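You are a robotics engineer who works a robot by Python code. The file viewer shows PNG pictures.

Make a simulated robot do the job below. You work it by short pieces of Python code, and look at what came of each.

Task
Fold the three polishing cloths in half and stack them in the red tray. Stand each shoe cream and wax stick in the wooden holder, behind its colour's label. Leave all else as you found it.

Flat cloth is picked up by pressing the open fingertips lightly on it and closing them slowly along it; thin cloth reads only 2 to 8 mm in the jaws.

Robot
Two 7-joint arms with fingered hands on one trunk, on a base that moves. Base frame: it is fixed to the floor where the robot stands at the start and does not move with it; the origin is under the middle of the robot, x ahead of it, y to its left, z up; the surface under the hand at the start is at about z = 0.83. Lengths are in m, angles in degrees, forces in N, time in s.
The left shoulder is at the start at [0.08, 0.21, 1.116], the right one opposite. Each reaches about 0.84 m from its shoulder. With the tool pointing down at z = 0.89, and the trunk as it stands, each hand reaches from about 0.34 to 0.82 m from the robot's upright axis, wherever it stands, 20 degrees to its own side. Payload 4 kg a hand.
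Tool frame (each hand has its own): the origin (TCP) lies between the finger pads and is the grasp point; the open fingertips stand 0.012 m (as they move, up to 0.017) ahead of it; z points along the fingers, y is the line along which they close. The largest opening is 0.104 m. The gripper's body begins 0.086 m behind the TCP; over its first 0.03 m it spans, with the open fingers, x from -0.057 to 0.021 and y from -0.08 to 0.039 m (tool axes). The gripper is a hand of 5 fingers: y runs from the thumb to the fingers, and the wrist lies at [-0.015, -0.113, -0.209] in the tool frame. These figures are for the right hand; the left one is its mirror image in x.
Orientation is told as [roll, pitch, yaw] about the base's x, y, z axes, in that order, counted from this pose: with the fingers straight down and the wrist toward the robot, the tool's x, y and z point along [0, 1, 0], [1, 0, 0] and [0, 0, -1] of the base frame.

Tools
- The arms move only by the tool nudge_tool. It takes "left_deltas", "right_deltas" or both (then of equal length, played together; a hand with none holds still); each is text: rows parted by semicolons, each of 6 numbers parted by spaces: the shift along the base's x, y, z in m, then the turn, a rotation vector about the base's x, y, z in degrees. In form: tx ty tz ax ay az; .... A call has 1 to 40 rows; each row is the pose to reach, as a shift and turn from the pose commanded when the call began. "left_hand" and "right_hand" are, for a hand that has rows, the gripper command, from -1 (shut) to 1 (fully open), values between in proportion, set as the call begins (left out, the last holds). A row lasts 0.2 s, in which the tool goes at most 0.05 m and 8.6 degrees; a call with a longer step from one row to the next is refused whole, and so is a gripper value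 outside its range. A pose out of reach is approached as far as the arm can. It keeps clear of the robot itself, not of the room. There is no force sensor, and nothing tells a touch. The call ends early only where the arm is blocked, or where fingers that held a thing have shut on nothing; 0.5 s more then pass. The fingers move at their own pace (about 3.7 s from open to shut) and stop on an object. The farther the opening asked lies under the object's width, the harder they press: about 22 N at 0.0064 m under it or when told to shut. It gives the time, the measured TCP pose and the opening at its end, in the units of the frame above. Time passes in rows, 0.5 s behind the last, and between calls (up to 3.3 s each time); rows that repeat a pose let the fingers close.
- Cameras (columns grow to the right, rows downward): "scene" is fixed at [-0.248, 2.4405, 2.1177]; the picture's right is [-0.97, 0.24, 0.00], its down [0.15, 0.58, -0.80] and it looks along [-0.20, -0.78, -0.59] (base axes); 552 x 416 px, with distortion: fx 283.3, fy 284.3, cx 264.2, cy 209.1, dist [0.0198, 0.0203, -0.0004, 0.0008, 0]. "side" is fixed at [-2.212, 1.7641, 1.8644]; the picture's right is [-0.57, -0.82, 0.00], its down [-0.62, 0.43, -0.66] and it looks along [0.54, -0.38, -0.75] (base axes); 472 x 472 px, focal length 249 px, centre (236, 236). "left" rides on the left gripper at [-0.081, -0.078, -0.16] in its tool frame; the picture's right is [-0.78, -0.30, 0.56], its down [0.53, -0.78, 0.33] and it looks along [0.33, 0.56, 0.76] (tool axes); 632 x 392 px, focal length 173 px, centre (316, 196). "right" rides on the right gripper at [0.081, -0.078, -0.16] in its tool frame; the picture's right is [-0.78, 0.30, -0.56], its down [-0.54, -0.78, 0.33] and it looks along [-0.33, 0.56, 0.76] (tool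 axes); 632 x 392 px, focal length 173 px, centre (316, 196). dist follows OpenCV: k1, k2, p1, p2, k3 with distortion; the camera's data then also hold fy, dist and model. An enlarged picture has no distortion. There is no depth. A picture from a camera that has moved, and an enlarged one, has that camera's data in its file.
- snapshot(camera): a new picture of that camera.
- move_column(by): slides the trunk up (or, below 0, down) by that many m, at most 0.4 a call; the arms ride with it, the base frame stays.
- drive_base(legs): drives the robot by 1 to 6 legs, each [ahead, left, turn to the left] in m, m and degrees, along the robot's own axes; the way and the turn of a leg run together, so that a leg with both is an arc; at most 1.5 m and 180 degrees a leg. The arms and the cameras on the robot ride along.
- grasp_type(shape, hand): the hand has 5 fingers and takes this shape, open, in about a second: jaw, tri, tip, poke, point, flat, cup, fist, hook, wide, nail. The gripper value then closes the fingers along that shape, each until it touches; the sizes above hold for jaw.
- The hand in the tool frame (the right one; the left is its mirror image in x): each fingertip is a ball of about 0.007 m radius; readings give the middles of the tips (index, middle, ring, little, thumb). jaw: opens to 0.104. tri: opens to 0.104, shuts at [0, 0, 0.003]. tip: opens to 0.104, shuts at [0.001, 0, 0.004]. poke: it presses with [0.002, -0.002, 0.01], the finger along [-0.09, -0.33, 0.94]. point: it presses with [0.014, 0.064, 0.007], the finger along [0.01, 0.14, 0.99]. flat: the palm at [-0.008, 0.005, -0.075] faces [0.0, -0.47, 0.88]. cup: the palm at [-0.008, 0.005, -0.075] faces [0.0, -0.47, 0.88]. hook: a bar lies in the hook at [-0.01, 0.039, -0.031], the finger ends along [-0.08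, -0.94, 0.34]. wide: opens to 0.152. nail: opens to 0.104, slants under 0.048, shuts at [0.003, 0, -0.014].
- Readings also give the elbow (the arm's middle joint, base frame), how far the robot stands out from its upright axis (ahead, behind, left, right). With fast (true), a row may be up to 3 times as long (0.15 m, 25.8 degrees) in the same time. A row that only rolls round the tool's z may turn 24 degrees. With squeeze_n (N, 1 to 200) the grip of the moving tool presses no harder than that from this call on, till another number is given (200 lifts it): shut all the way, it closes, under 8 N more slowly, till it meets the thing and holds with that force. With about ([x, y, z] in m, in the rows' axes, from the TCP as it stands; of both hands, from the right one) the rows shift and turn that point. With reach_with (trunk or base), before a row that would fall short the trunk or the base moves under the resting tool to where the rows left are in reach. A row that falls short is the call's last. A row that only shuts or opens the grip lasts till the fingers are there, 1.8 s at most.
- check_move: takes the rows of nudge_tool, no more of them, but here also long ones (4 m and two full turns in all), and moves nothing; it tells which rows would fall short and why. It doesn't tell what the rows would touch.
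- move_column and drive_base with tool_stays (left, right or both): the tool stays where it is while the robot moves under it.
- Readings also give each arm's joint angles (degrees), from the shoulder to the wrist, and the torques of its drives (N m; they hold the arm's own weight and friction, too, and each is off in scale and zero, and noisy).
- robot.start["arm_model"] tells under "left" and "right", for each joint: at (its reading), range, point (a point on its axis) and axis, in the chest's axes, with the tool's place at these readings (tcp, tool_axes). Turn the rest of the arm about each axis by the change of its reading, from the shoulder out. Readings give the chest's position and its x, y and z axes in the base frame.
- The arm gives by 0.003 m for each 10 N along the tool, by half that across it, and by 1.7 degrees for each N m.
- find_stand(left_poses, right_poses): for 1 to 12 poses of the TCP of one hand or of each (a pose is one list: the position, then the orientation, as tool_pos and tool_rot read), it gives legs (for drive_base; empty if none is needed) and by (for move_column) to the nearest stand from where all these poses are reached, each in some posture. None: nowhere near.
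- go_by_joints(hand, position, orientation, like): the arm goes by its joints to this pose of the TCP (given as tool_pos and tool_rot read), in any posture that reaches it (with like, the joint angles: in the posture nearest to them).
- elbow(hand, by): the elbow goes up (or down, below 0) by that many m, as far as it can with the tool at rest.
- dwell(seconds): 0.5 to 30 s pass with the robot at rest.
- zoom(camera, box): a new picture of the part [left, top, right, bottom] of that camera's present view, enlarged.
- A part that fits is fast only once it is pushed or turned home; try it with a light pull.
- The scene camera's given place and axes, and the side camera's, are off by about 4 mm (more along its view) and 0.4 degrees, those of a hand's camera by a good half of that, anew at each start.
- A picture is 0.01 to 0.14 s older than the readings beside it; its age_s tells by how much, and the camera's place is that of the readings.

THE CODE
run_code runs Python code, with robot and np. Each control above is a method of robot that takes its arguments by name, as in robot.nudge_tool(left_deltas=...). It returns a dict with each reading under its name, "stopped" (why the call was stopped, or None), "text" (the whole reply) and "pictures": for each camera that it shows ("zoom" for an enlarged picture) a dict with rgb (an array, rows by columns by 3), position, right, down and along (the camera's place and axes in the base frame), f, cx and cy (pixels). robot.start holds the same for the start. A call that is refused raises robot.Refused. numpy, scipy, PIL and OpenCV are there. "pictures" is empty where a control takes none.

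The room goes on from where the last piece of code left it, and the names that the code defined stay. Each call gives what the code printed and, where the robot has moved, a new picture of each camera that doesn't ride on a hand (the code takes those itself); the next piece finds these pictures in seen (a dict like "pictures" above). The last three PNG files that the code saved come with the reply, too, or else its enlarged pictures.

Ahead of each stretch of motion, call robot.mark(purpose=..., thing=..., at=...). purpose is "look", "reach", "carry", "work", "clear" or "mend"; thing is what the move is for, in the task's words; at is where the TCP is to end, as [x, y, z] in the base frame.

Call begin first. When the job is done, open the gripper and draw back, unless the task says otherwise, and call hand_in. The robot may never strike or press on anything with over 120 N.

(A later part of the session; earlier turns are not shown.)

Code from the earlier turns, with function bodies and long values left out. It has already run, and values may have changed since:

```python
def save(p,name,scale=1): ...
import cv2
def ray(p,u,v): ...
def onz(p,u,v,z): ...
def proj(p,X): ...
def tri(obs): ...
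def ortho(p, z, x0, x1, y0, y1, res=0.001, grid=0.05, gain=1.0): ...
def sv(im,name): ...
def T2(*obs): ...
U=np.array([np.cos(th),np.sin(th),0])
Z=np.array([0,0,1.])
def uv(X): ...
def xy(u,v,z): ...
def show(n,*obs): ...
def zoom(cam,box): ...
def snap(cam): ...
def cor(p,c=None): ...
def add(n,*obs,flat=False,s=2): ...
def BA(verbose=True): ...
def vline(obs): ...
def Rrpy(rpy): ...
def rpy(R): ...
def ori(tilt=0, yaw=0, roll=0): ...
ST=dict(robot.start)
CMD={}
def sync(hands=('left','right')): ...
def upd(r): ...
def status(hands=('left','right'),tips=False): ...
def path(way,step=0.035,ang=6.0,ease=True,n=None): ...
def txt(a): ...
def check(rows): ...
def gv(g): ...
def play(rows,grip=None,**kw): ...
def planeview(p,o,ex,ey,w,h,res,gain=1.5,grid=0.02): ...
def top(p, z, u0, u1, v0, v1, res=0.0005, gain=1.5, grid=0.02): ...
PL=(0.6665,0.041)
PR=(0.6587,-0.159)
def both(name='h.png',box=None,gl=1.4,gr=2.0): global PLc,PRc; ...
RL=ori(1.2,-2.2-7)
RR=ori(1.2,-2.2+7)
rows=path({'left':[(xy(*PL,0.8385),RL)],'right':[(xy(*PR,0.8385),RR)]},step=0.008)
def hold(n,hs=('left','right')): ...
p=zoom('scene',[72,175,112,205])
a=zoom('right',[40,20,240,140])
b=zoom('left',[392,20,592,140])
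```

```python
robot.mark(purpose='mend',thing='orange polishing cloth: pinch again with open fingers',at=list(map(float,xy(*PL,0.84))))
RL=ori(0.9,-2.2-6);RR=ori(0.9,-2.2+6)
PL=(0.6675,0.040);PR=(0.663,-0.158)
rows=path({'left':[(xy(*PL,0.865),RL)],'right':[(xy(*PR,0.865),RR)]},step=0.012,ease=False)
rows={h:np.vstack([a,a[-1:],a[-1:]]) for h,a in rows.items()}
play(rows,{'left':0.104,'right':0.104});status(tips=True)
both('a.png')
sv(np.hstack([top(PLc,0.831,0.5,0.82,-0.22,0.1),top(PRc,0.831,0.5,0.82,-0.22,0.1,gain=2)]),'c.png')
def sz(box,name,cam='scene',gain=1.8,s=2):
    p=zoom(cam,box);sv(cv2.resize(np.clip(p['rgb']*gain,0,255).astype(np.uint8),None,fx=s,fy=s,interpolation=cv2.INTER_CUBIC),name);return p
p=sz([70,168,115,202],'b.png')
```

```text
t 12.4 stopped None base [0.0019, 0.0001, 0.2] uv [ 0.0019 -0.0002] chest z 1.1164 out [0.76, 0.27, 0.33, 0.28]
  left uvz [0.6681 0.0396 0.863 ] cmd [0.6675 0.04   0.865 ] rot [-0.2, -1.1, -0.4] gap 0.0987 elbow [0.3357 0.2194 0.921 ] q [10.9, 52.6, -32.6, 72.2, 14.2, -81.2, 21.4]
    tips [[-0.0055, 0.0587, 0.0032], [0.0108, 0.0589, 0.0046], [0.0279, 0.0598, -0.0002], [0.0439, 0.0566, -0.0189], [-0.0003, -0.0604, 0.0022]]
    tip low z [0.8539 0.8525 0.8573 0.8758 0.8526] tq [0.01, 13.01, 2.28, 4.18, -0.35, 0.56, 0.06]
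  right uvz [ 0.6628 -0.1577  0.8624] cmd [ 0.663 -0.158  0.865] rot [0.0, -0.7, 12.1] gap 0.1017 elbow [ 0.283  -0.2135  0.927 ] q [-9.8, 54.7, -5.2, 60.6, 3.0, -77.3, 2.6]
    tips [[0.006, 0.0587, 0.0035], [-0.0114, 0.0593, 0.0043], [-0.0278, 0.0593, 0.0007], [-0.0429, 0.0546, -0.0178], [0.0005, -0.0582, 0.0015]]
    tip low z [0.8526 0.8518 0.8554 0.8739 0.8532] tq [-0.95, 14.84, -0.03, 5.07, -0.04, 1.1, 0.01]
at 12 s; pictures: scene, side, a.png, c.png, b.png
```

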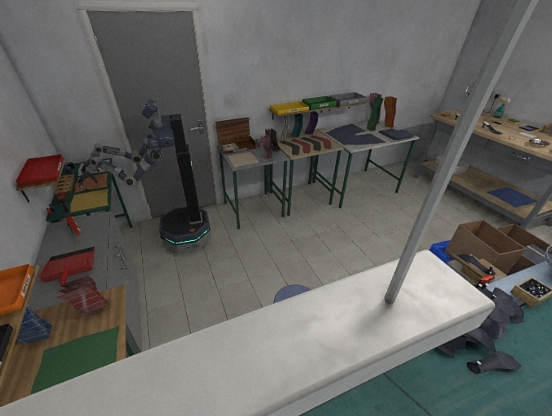

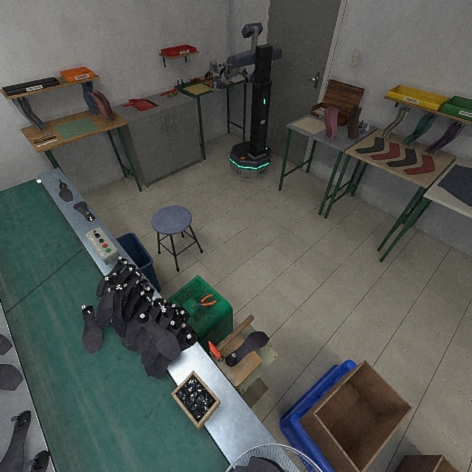

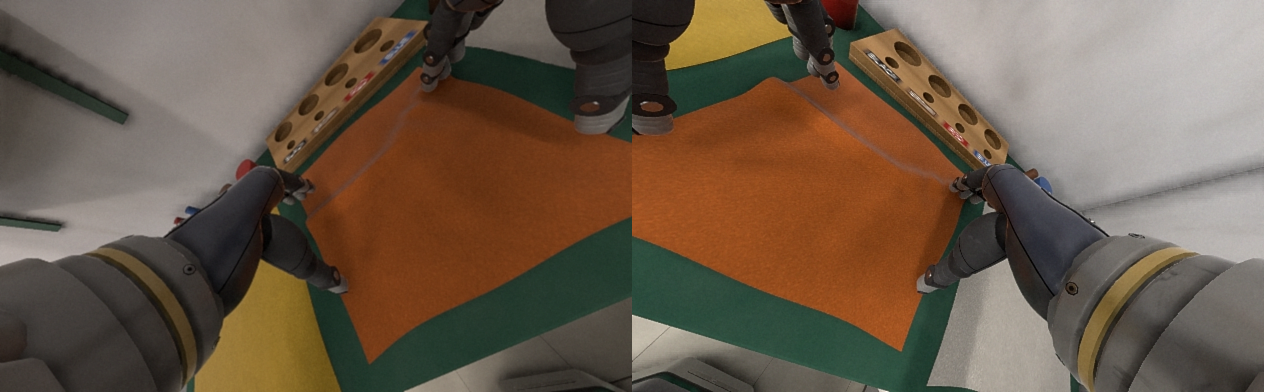

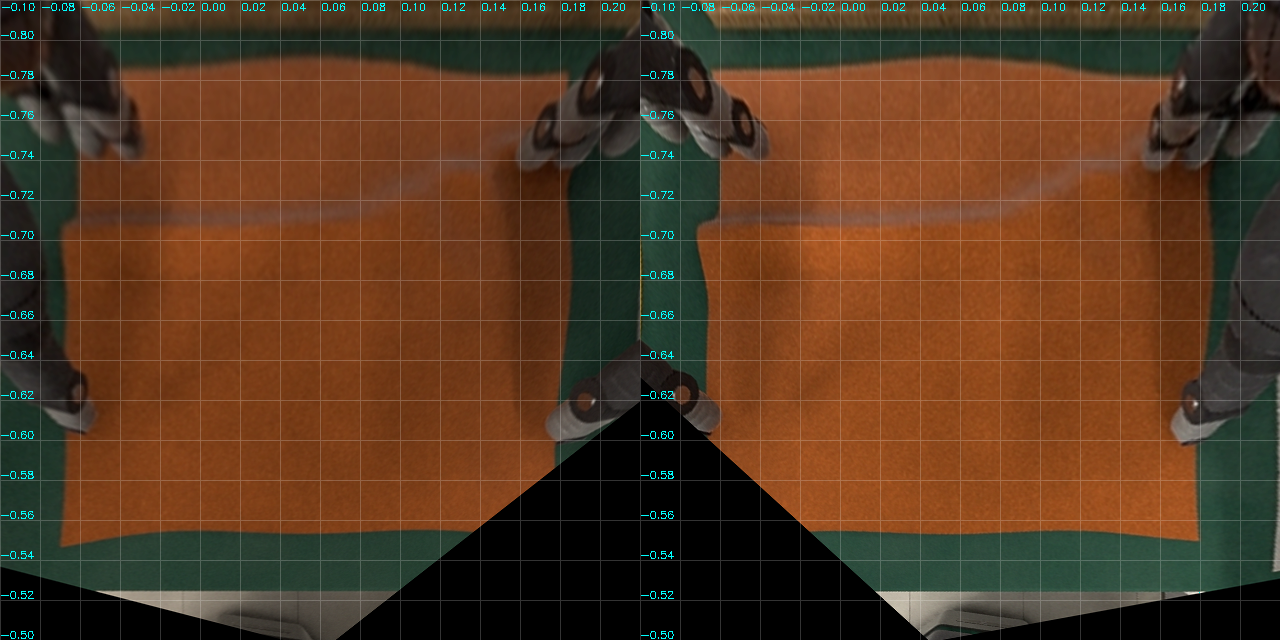

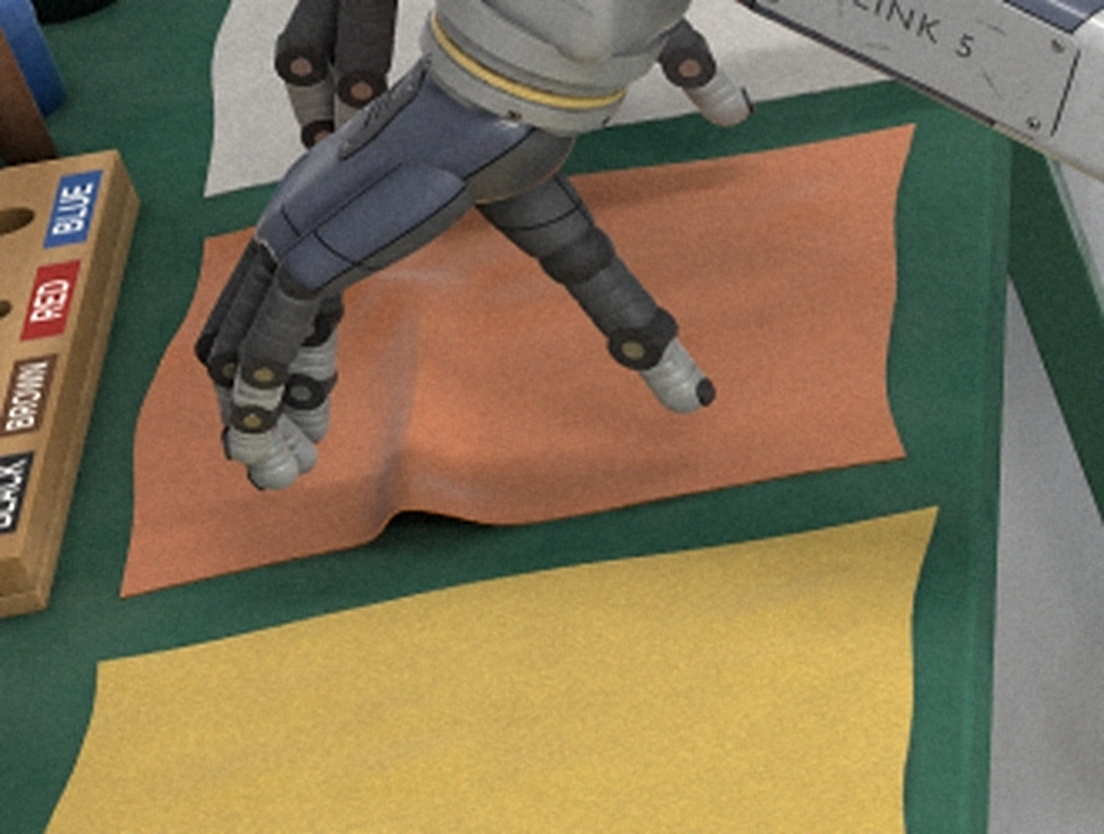

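```python
PR=(0.677,-0.158)
rows=path({'left':[(xy(*PL,0.856),RL),(xy(*PL,0.8415),RL)],'right':[(xy(*PR,0.856),RR),(xy(*PR,0.8403),RR)]},step=0.008)
play(rows);status(tips=True)
def look(u0=0.5,u1=0.82,v0=-0.22,v1=0.1,box=[70,168,115,202]):
    both('a.png')
    sv(np.hstack([top(PLc,0.831,u0,u1,v0,v1),top(PRc,0.831,u0,u1,v0,v1,gain=2)]),'c.png')
    sz(box,'b.png',s=1.5)
play(hold(2),{'left':0.08,'right':0.08},squeeze_n=4);status(tips=True)
look()
```

```text
t 13.8 stopped None base [0.0019, 0.0001, 0.2] uv [ 0.0019 -0.0002] chest z 1.1165 out [0.77, 0.27, 0.33, 0.28]
  left uvz [0.6682 0.0401 0.8414] cmd [0.6675 0.04   0.8415] rot [-0.2, -1.3, -0.4] gap 0.0987 elbow [0.3268 0.2197 0.912 ] q [11.1, 50.2, -33.1, 71.3, 13.0, -78.0, 21.4]
    tips [[-0.0055, 0.0587, 0.0032], [0.0108, 0.0589, 0.0046], [0.0279, 0.0598, -0.0002], [0.0439, 0.0566, -0.0189], [-0.0003, -0.0604, 0.0022]]
    tip low z [0.8326 0.8311 0.8359 0.8544 0.8308] tq [0.12, 10.62, 1.67, 3.56, -0.21, 0.39, 0.01]
  right uvz [ 0.6774 -0.1585  0.8408] cmd [ 0.677  -0.158   0.8403] rot [0.0, -1.1, 12.1] gap 0.1017 elbow [ 0.285  -0.2137  0.929 ] q [-9.8, 55.2, -5.2, 54.7, 3.1, -71.6, 2.2]
    tips [[0.006, 0.0587, 0.0035], [-0.0114, 0.0593, 0.0043], [-0.0285, 0.0603, 0.0], [-0.0429, 0.0546, -0.0178], [0.0005, -0.0582, 0.0015]]
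    tip low z [0.8314 0.8306 0.835  0.8526 0.8312] tq [-0.57, 12.52, 0.04, 3.58, -0.22, 0.63, 0.0]
t 15.1 stopped None base [0.0018, 0.0001, 0.2] uv [ 0.0018 -0.0002] chest z 1.1164 out [0.77, 0.27, 0.33, 0.28]
  left uvz [0.6676 0.0396 0.8424] cmd [0.6675 0.04   0.8415] rot [-0.2, -1.2, -0.4] gap 0.081 elbow [0.3287 0.2194 0.913 ] q [10.9, 50.5, -33.0, 71.0, 13.2, -78.2, 21.4]
    tips [[-0.0061, 0.0435, 0.0053], [0.0121, 0.0501, 0.0039], [0.027, 0.0433, -0.0004], [0.0429, 0.0458, -0.0149], [0.0, -0.0469, 0.0027]]
    tip low z [0.831  0.8325 0.8366 0.8511 0.8317] tq [0.41, 10.51, 1.75, 2.8, -0.3, 0.44, 0.02]
  right uvz [ 0.6767 -0.1582  0.841 ] cmd [ 0.677  -0.158   0.8403] rot [0.0, -0.6, 12.0] gap 0.0786 elbow [ 0.2862 -0.2129  0.931 ] q [-9.9, 55.6, -5.2, 54.1, 3.1, -71.8, 2.2]
    tips [[0.006, 0.0432, 0.004], [-0.0111, 0.05, 0.0038], [-0.0282, 0.0426, -0.0001], [-0.042, 0.0439, -0.013], [-0.0001, -0.0481, 0.0029]]
    tip low z [0.8305 0.8307 0.8345 0.8475 0.8306] tq [-0.77, 12.49, -0.23, 3.21, -0.14, 0.82, 0.04]
at 15 s; pictures: scene, side, a.png, c.png, b.png
```

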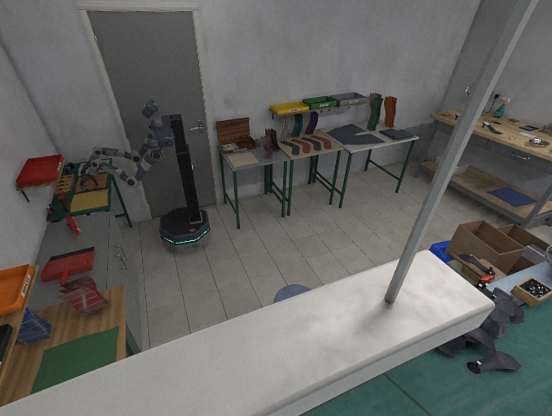

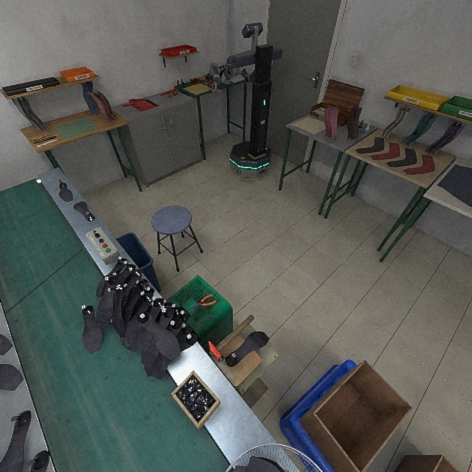

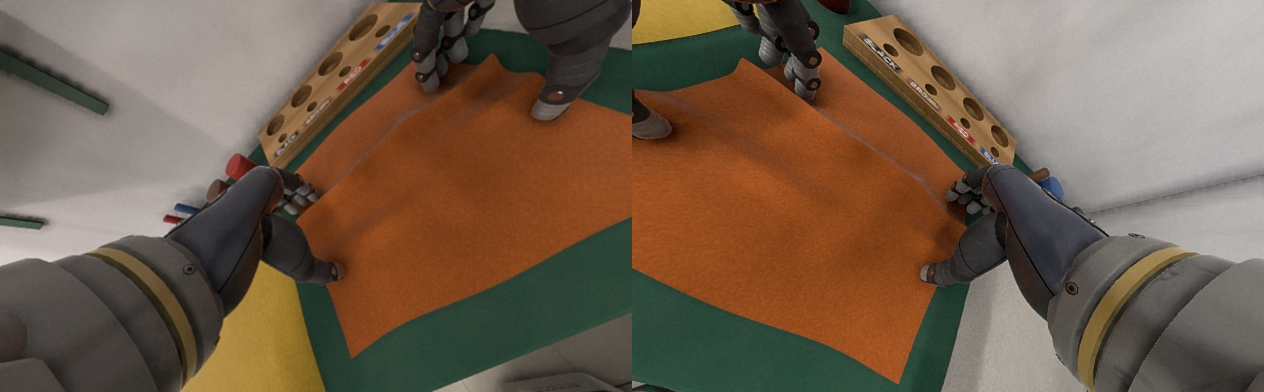

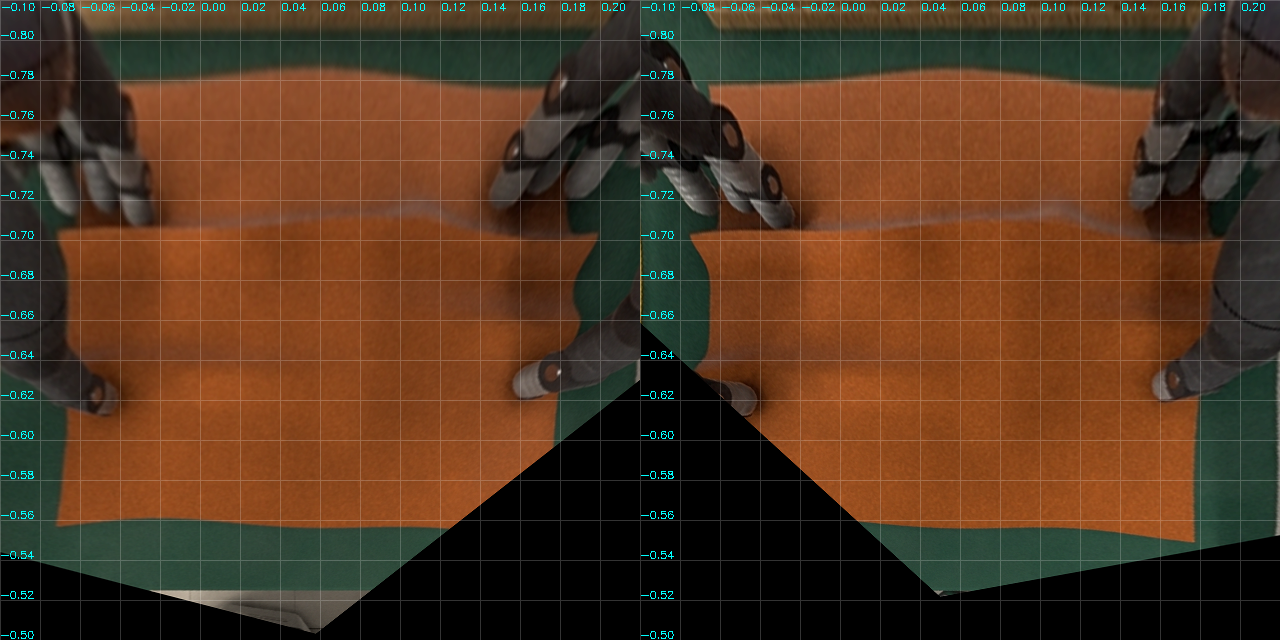

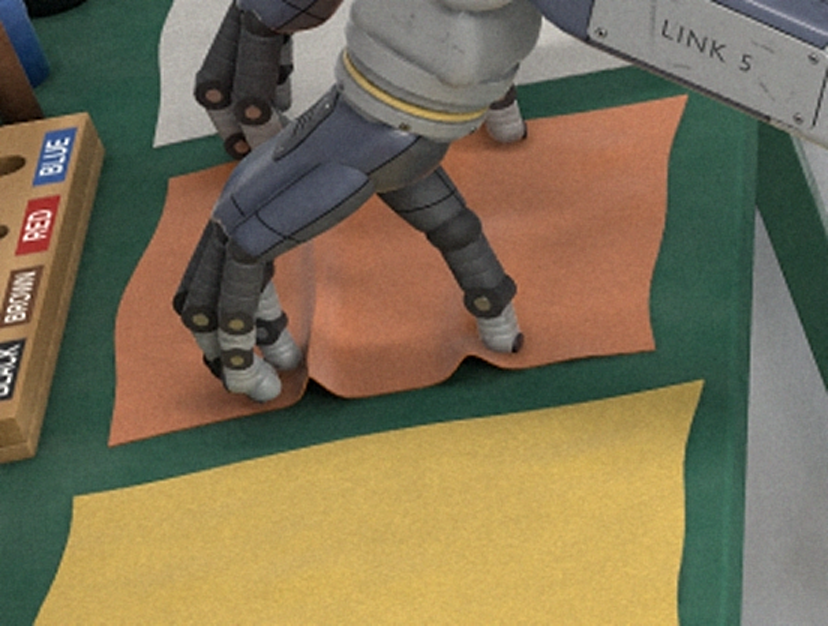

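```python
robot.mark(purpose='mend',thing='orange polishing cloth: smooth out the ridges',at=list(map(float,xy(*PL,0.84))))
play(hold(2),{'left':0.104,'right':0.104});status(tips=True)
look()
```

```text
t 20.5 stopped None base [0.0019, 0.0001, 0.2] uv [ 0.0019 -0.0002] chest z 1.1164 out [0.77, 0.27, 0.33, 0.28]
  left uvz [0.6681 0.0395 0.841 ] cmd [0.6675 0.04   0.8415] rot [-0.2, -1.2, -0.5] gap 0.0912 elbow [0.3277 0.2195 0.912 ] q [11.0, 50.2, -33.1, 71.2, 13.1, -78.0, 21.4]
    tips [[-0.0063, 0.0578, 0.0036], [0.0115, 0.0589, 0.0029], [0.0269, 0.0598, 0.0003], [0.0435, 0.0572, -0.0187], [-0.0002, -0.0559, 0.0005]]
    tip low z [0.8316 0.8323 0.8349 0.8537 0.8323] tq [0.25, 11.16, 2.1, 2.96, -0.23, 0.32, -0.01]
  right uvz [ 0.6776 -0.1588  0.8403] cmd [ 0.677  -0.158   0.8403] rot [0.0, -1.0, 12.0] gap 0.0915 elbow [ 0.285  -0.2137  0.929 ] q [-9.8, 55.3, -5.2, 54.6, 3.0, -71.5, 2.2]
    tips [[0.0057, 0.0588, 0.0029], [-0.0112, 0.0591, 0.0046], [-0.0281, 0.06, -0.0001], [-0.0425, 0.056, -0.0182], [0.0002, -0.0559, 0.0003]]
    tip low z [0.8314 0.8297 0.8344 0.8525 0.832 ] tq [-0.77, 12.48, -0.05, 3.33, 0.03, 0.59, 0.0]
at 21 s; pictures: scene, side, a.png, c.png, b.png
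```

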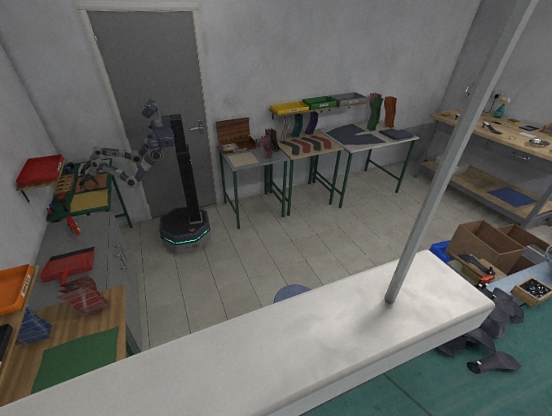

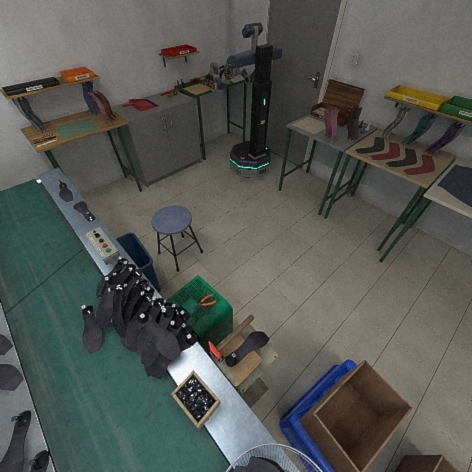

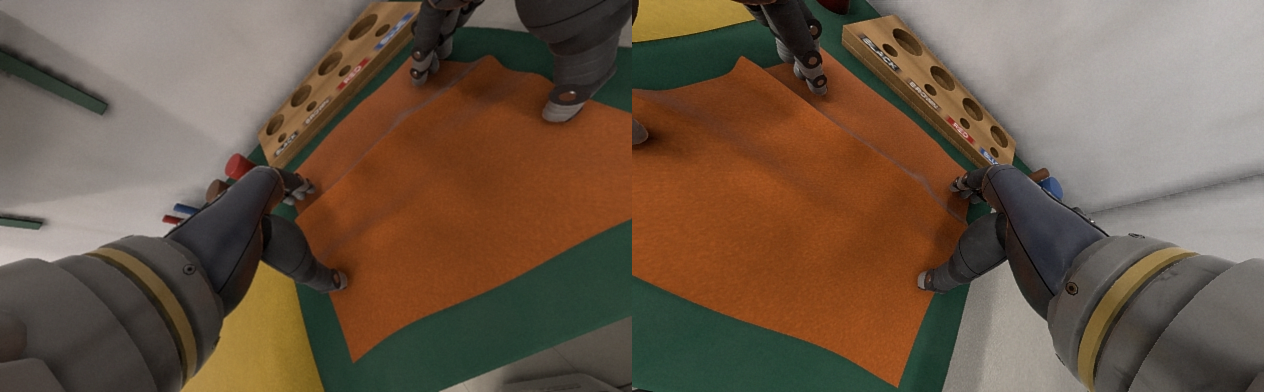

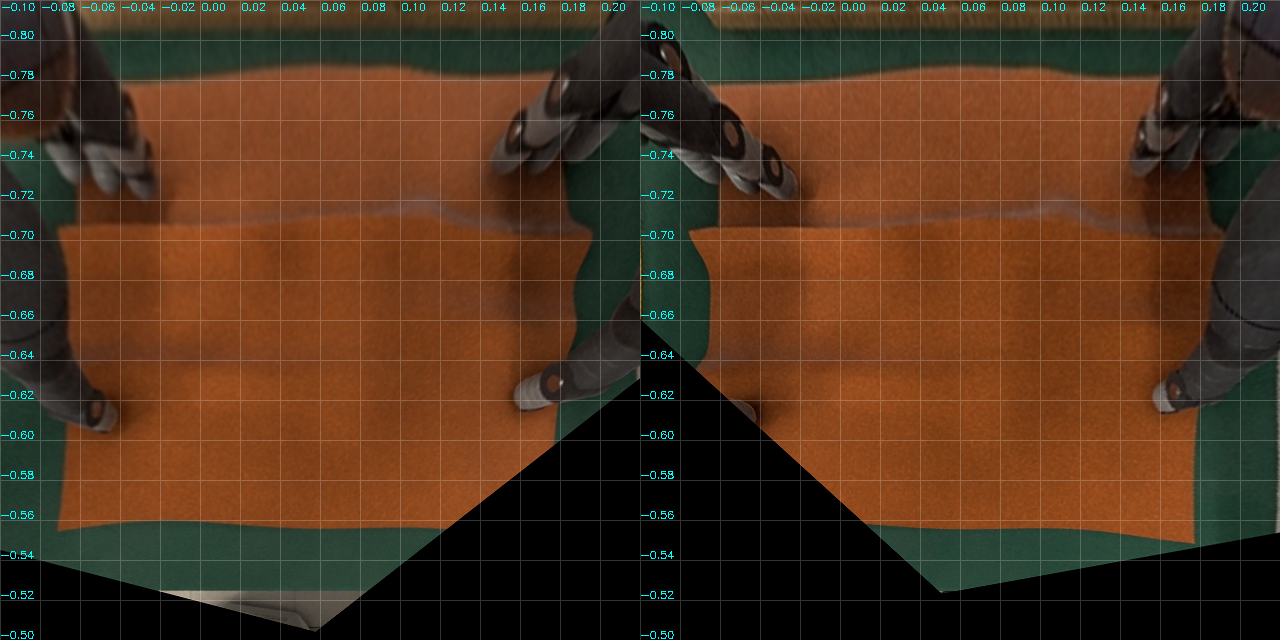

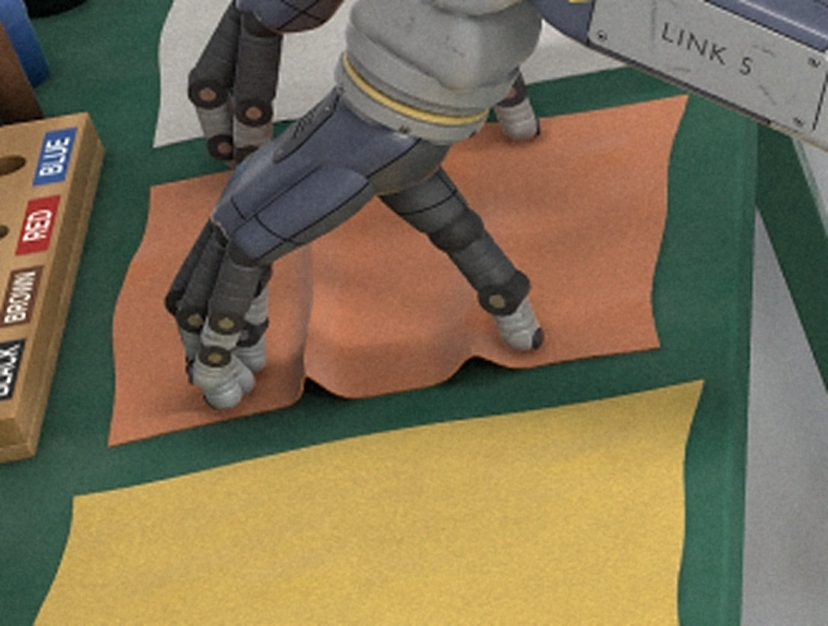

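```python
TH=np.array([0,-0.059,0.002])
way={}
for h,yaw,du in (('left',-2.2-6,0.030),('right',-2.2+6,0.024)):
    p0,R_=CMD[h];t0=p0+R_@TH;R1=ori(7,yaw)
    way[h]=[(t0-Z*0.0015-R1@TH,R1),(t0-Z*0.0015-U*du-R1@TH,R1)]
rows=path(way,step=[0.01,0.005],ang=3.5)
play(rows);status(tips=True)
look()
```

```text
t 25.5 stopped None base [0.0019, 0.0001, 0.2] uv [ 0.0019 -0.0002] chest z 1.1164 out [0.74, 0.27, 0.33, 0.28]
  left uvz [0.6394 0.0406 0.848 ] cmd [0.6369 0.0401 0.8462] rot [0.2, -7.0, -0.2] gap 0.0909 elbow [0.2965 0.2269 0.884 ] q [13.6, 42.5, -34.7, 84.3, 7.4, -78.2, 23.4]
    tips [[-0.0063, 0.0578, 0.0036], [0.0112, 0.0589, 0.0038], [0.0269, 0.0598, 0.0003], [0.0435, 0.0572, -0.0187], [-0.0007, -0.0484, 0.0031]]
    tip low z [0.8444 0.8444 0.8481 0.8667 0.832 ] tq [0.28, 7.27, 0.93, 2.93, 0.12, -0.5, -0.07]
  right uvz [ 0.6541 -0.159   0.8471] cmd [ 0.6524 -0.158   0.845 ] rot [-0.1, -6.7, 11.8] gap 0.0909 elbow [ 0.2543 -0.2165  0.896 ] q [-9.4, 46.7, -5.5, 68.9, 2.0, -71.6, 3.0]
    tips [[0.0057, 0.0588, 0.0029], [-0.0112, 0.0591, 0.0046], [-0.0281, 0.06, -0.0001], [-0.0425, 0.056, -0.0182], [0.0018, -0.0494, 0.0034]]
    tip low z [0.8441 0.8424 0.8472 0.8648 0.831 ] tq [-1.81, 8.67, 0.19, 2.66, 0.07, -0.38, -0.01]
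at 26 s; pictures: scene, side, a.png, c.png, b.png
```

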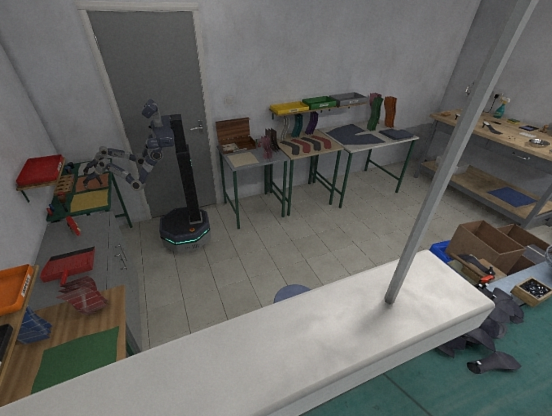

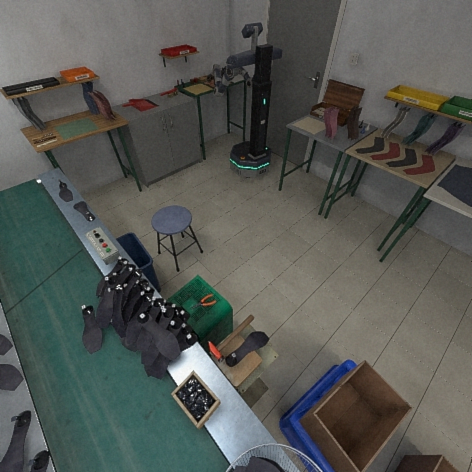

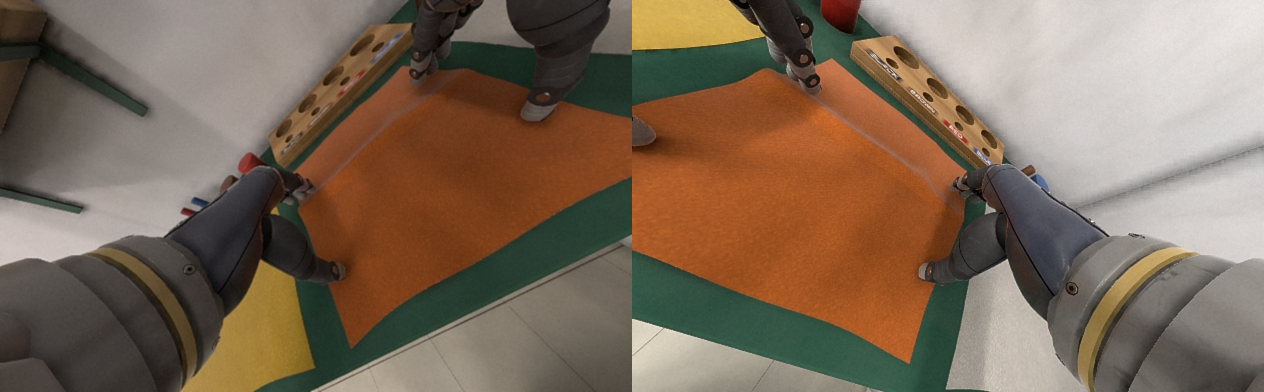

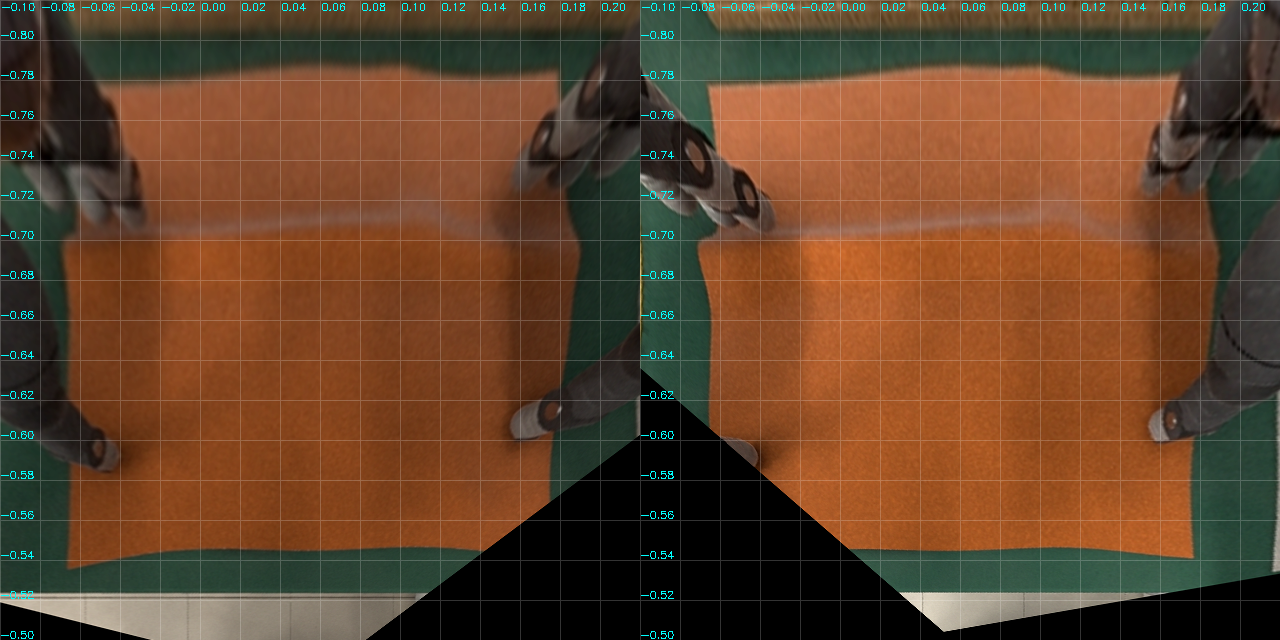

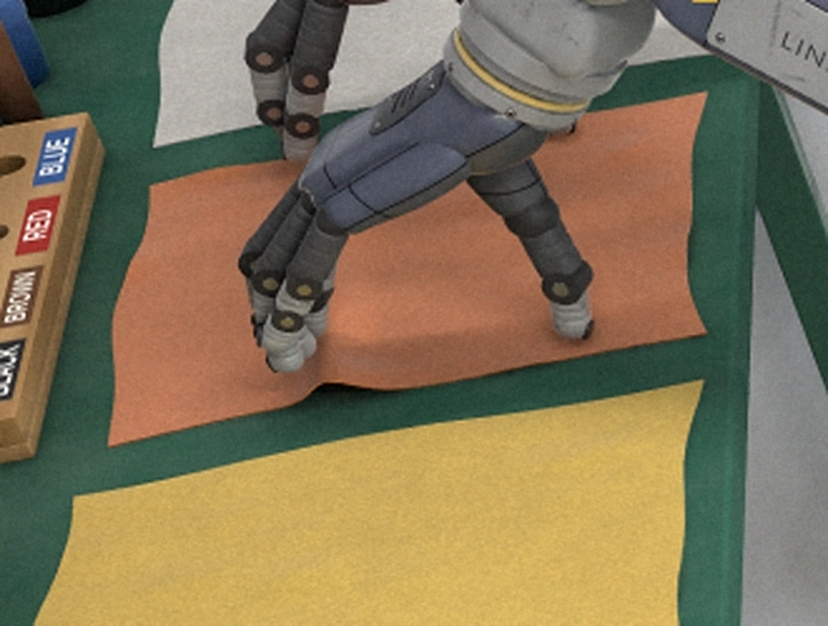

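```python
rows=path({h:[(CMD[h][0]-U*d,CMD[h][1])] for h,d in (('left',0.012),('right',0.016))},step=0.003,ease=False)
play(rows);status(tips=True)
look()
```

```text
t 29.6 stopped None base [0.0019, 0.0001, 0.2] uv [ 0.0019 -0.0002] chest z 1.1164 out [0.73, 0.27, 0.33, 0.28]
  left uvz [0.6274 0.0401 0.8478] cmd [0.6249 0.0401 0.8462] rot [0.1, -6.9, -0.2] gap 0.0897 elbow [0.2904 0.2268 0.879 ] q [13.9, 40.8, -35.1, 87.1, 6.7, -79.6, 23.8]
    tips [[-0.0063, 0.0578, 0.0036], [0.0112, 0.0589, 0.0038], [0.0269, 0.0598, 0.0003], [0.0435, 0.0572, -0.0187], [-0.002, -0.0486, 0.0022]]
    tip low z [0.8442 0.8441 0.8477 0.8663 0.8328] tq [-0.22, 6.53, 0.98, 2.49, 0.13, -0.45, 0.0]
  right uvz [ 0.6379 -0.1587  0.847 ] cmd [ 0.6364 -0.158   0.845 ] rot [-0.1, -6.7, 11.8] gap 0.09 elbow [ 0.2442 -0.2171  0.887 ] q [-9.3, 44.0, -5.6, 73.6, 1.7, -73.6, 3.2]
    tips [[0.0057, 0.0588, 0.0029], [-0.0112, 0.0591, 0.0046], [-0.0281, 0.06, -0.0001], [-0.0425, 0.056, -0.0182], [0.0011, -0.0478, 0.0034]]
    tip low z [0.844  0.8423 0.8471 0.8647 0.831 ] tq [-1.41, 8.35, -0.22, 2.02, 0.04, -0.47, -0.16]
at 30 s; pictures: scene, side, a.png, c.png, b.png
```

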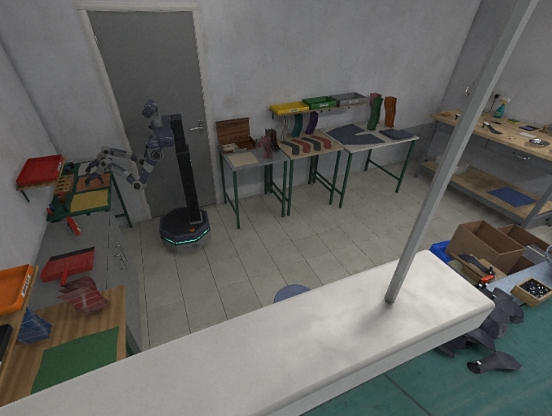

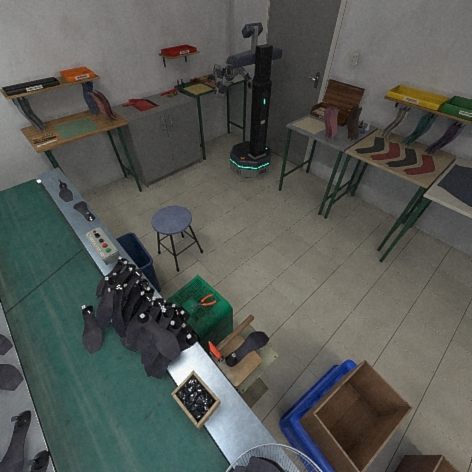

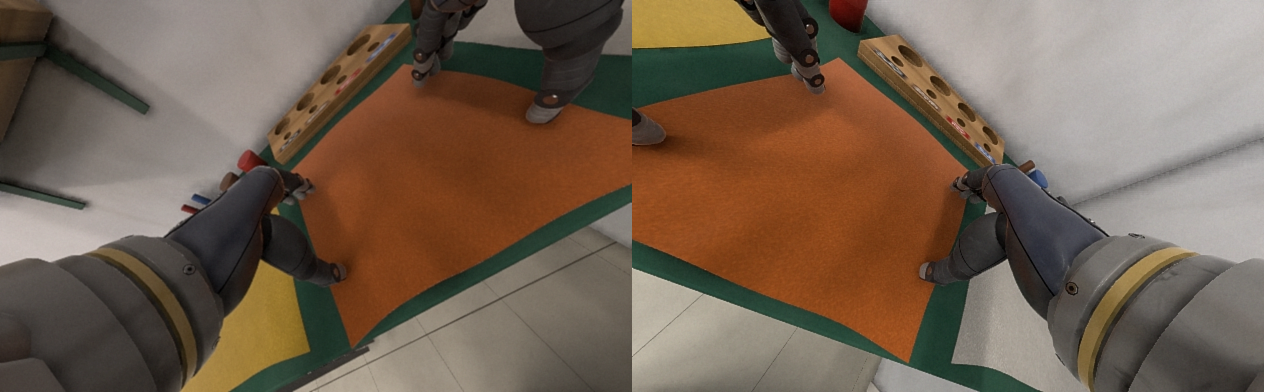

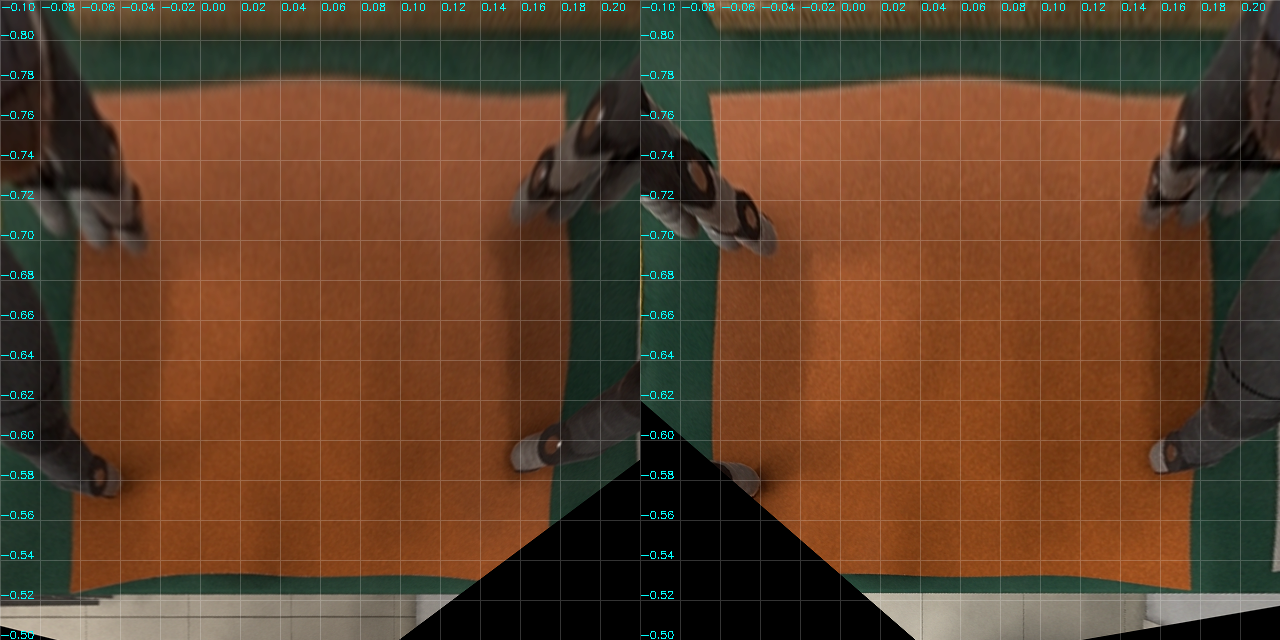

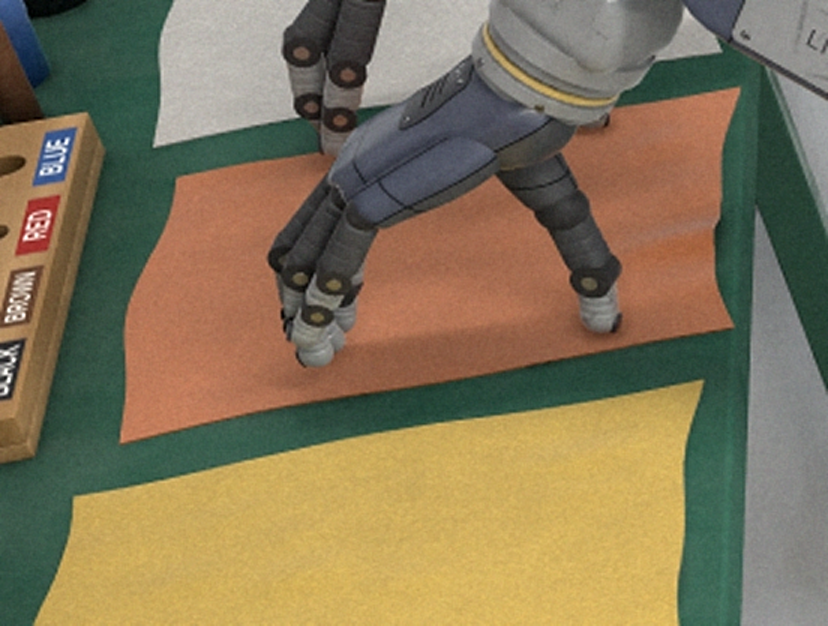

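```python
robot.mark(purpose='reach',thing='orange polishing cloth',at=list(map(float,xy(0.6505,0.04,0.842))))
PL=(0.6505,0.039);PR=(0.650,-0.158);RL=ori(1.0,-7);RR=ori(1.0,7)
rows=path({'left':[(CMD['left'][0]+Z*0.012,CMD['left'][1]),(xy(*PL,0.86),RL)],'right':[(CMD['right'][0]+Z*0.012,CMD['right'][1]),(xy(*PR,0.86),RR)]},step=[0.012,0.004],ease=False)
play(rows,{'left':0.039,'right':0.039},squeeze_n=200);status(tips=True)
rows=path({'left':[(xy(*PL,0.8418),RL)],'right':[(xy(*PR,0.841),RR)]},step=0.006)
play(rows);status(tips=True)
both('x.png');sv(np.hstack([top(PLc,0.831,0.5,0.82,-0.22,0.1),top(PRc,0.831,0.5,0.82,-0.22,0.1,gain=2)]),'pre.png')
robot.mark(purpose='work',thing='orange polishing cloth: pinch its middle line to fold it',at=list(map(float,xy(*PL,0.842))))
play(hold(3),{'left':0.018,'right':0.018},squeeze_n=3);status(tips=True)
look()
```

```text
t 32.3 stopped None base [0.0019, 0.0001, 0.2] uv [ 0.0019 -0.0002] chest z 1.1164 out [0.73, 0.27, 0.33, 0.28]
  left uvz [0.6509 0.0387 0.8584] cmd [0.6505 0.039  0.86  ] rot [0.1, -1.3, 1.0] gap 0.0405 elbow [0.3244 0.217  0.908 ] q [10.5, 49.4, -32.3, 76.8, 11.0, -83.4, 23.4]
    tips [[-0.0063, 0.0266, 0.0043], [0.0113, 0.0266, 0.0039], [0.0273, 0.0277, 0.0004], [0.0428, 0.0285, -0.0117], [0.0003, -0.0274, 0.0026]]
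    tip low z [0.8477 0.8481 0.8517 0.8638 0.8482] tq [0.37, 12.56, 1.94, 4.19, -0.38, 0.56, 0.01]
  right uvz [ 0.6498 -0.1589  0.8578] cmd [ 0.65  -0.158  0.86 ] rot [0.1, -0.7, 15.2] gap 0.0405 elbow [ 0.2744 -0.2173  0.916 ] q [-8.9, 52.1, -5.2, 64.4, 5.3, -78.4, -1.0]
    tips [[0.0056, 0.0262, 0.0036], [-0.011, 0.0273, 0.004], [-0.0278, 0.0287, 0.0009], [-0.0435, 0.0289, -0.0118], [-0.0007, -0.0265, 0.003]]
    tip low z [0.8475 0.8471 0.8502 0.8629 0.8475] tq [-0.75, 13.82, 0.36, 4.69, 0.09, 1.09, -0.02]
t 33.8 stopped None base [0.0019, 0.0001, 0.2] uv [ 0.0019 -0.0002] chest z 1.116 out [0.73, 0.27, 0.33, 0.28]
  left uvz [0.6509 0.0392 0.843 ] cmd [0.6505 0.039  0.8418] rot [0.1, -1.4, 1.0] gap 0.0399 elbow [0.32   0.2216 0.904 ] q [11.6, 48.2, -34.1, 76.0, 11.2, -80.9, 24.1]
    tips [[-0.0063, 0.0266, 0.0043], [0.0113, 0.0266, 0.0039], [0.0273, 0.0277, 0.0004], [0.0428, 0.0285, -0.0117], [0.0003, -0.0274, 0.0026]]
    tip low z [0.8323 0.8328 0.8363 0.8485 0.8327] tq [-0.13, 9.98, 1.43, 2.69, -0.19, 0.11, -0.03]
  right uvz [ 0.65   -0.1582  0.8418] cmd [ 0.65  -0.158  0.841] rot [0.1, -0.7, 15.2] gap 0.0408 elbow [ 0.2693 -0.2176  0.911 ] q [-8.9, 50.8, -5.2, 63.3, 5.2, -76.0, -1.0]
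    tips [[0.0056, 0.0262, 0.0036], [-0.011, 0.0273, 0.004], [-0.0278, 0.0287, 0.0009], [-0.0435, 0.0289, -0.0118], [-0.0007, -0.0265, 0.003]]
    tip low z [0.8315 0.8311 0.8342 0.8469 0.8315] tq [-1.29, 11.92, -0.4, 2.58, -0.03, 0.44, 0.01]
t 36.9 stopped None base [0.0019, 0.0001, 0.2] uv [ 0.0019 -0.0002] chest z 1.1159 out [0.72, 0.27, 0.33, 0.28]
  left uvz [0.6499 0.0392 0.8427] cmd [0.6505 0.039  0.8418] rot [0.1, -1.3, 1.0] gap 0.018 elbow [0.3198 0.2206 0.904 ] q [11.5, 48.2, -34.1, 75.7, 11.3, -80.9, 24.0]
    tips [[-0.0061, 0.0161, 0.0037], [0.0112, 0.0158, 0.0042], [0.0269, 0.0161, 0.0009], [0.0425, 0.0189, -0.0117], [0.0001, -0.0151, 0.003]]
    tip low z [0.8324 0.8319 0.8352 0.8479 0.8324] tq [0.17, 10.67, 1.65, 2.55, -0.37, 0.6, -0.01]
  right uvz [ 0.6483 -0.1579  0.8427] cmd [ 0.65  -0.158  0.841] rot [0.1, -0.5, 15.2] gap 0.0186 elbow [ 0.2705 -0.2168  0.912 ] q [-9.0, 51.0, -5.2, 63.1, 5.2, -76.4, -1.0]
    tips [[0.0058, 0.0161, 0.0039], [-0.0109, 0.0165, 0.0037], [-0.0276, 0.0159, 0.0005], [-0.0417, 0.0188, -0.012], [-0.0005, -0.0224, 0.0035]]
    tip low z [0.832  0.8321 0.8353 0.8478 0.832 ] tq [-0.92, 11.62, -0.1, 2.65, -0.3, 1.37, -0.02]
at 37 s; pictures: scene, side, a.png, c.png, b.png
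```

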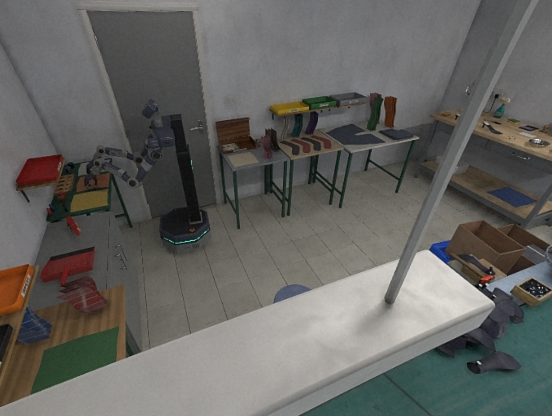

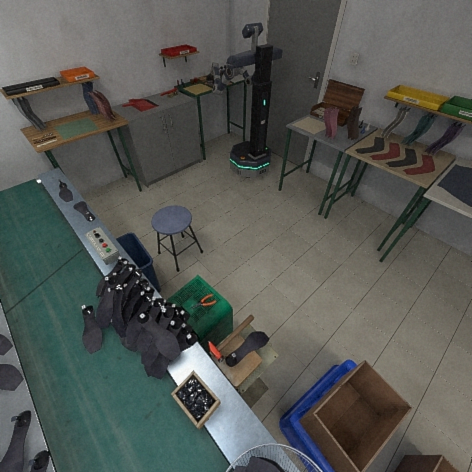

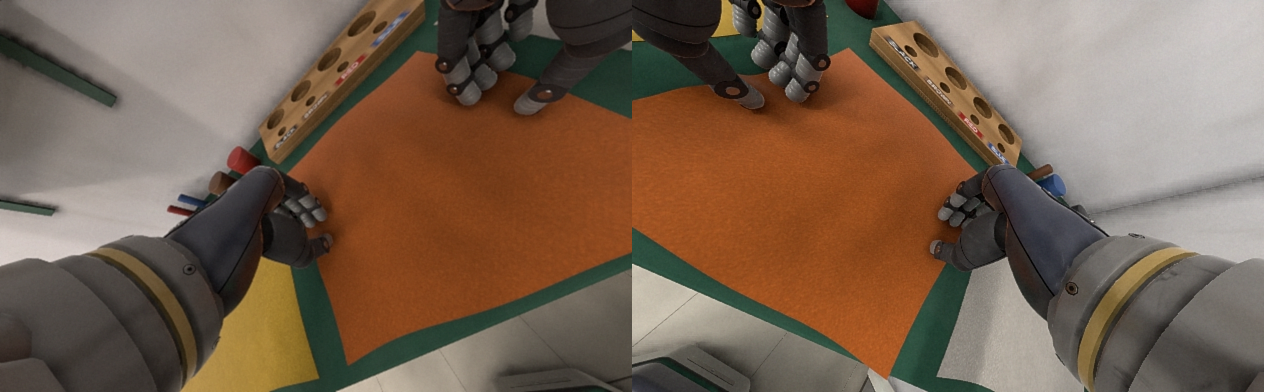

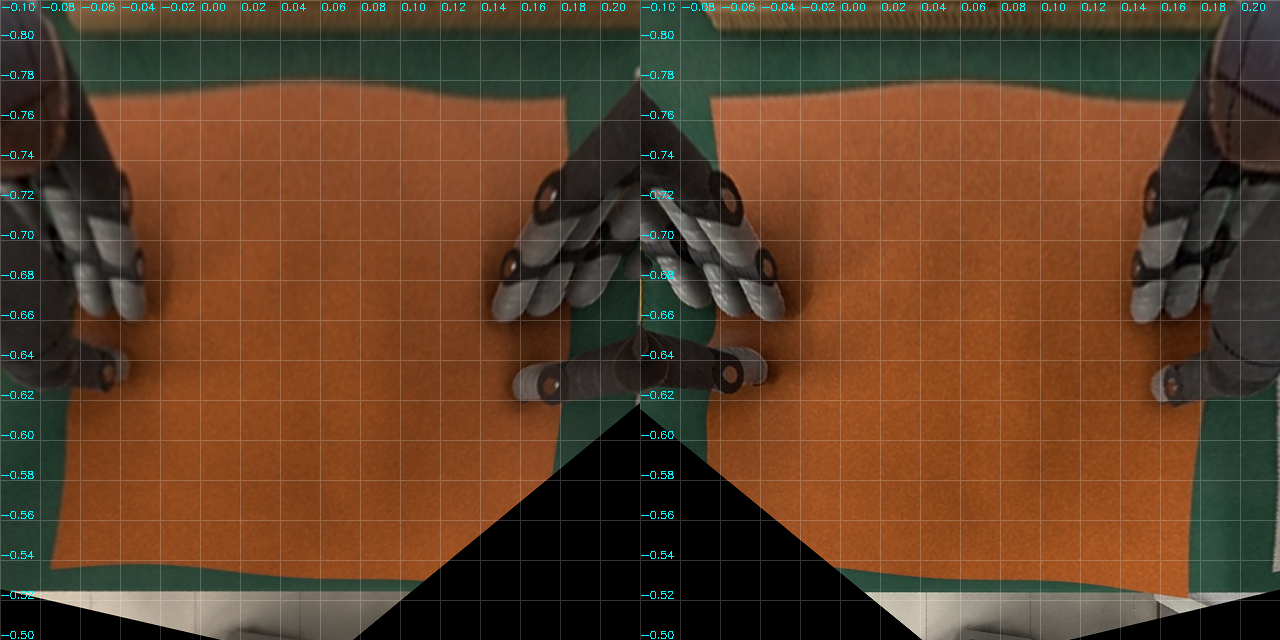

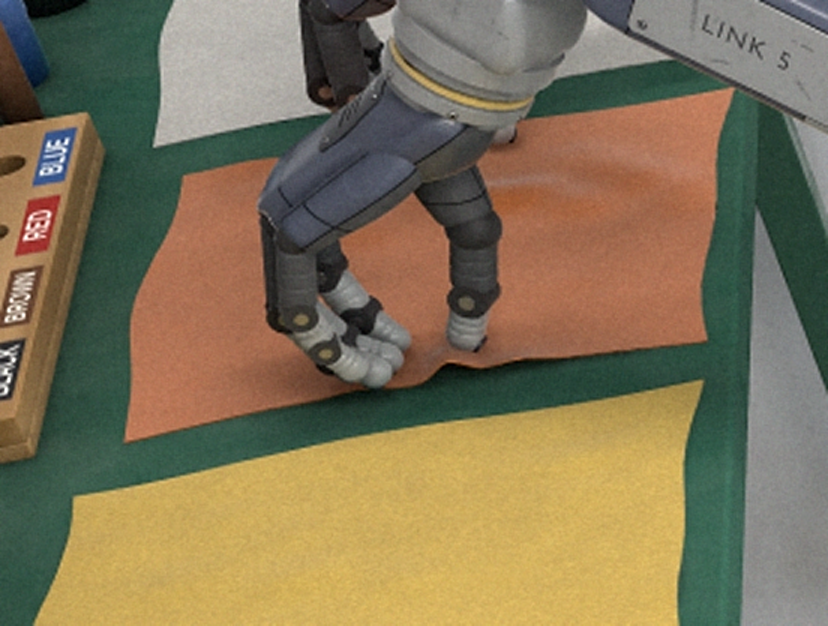

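```python
a=zoom('right',[70,50,210,137]);b=zoom('left',[422,50,562,137])
c=zoom('left',[260,180,380,270]);d=zoom('right',[252,180,372,270])
sv(np.vstack([np.hstack([np.clip(a['rgb']*2.2,0,255),np.clip(b['rgb']*1.7,0,255)]),np.hstack([np.clip(c['rgb']*1.7,0,255),np.clip(d['rgb']*2.2,0,255)])]).astype(np.uint8),'a.png')
p=sz([82,181,102,196],'b.png')
p=sz([200,70,235,100],'c.png',cam='side')
```

```text
at 37 s; pictures: a.png, b.png, c.png
```

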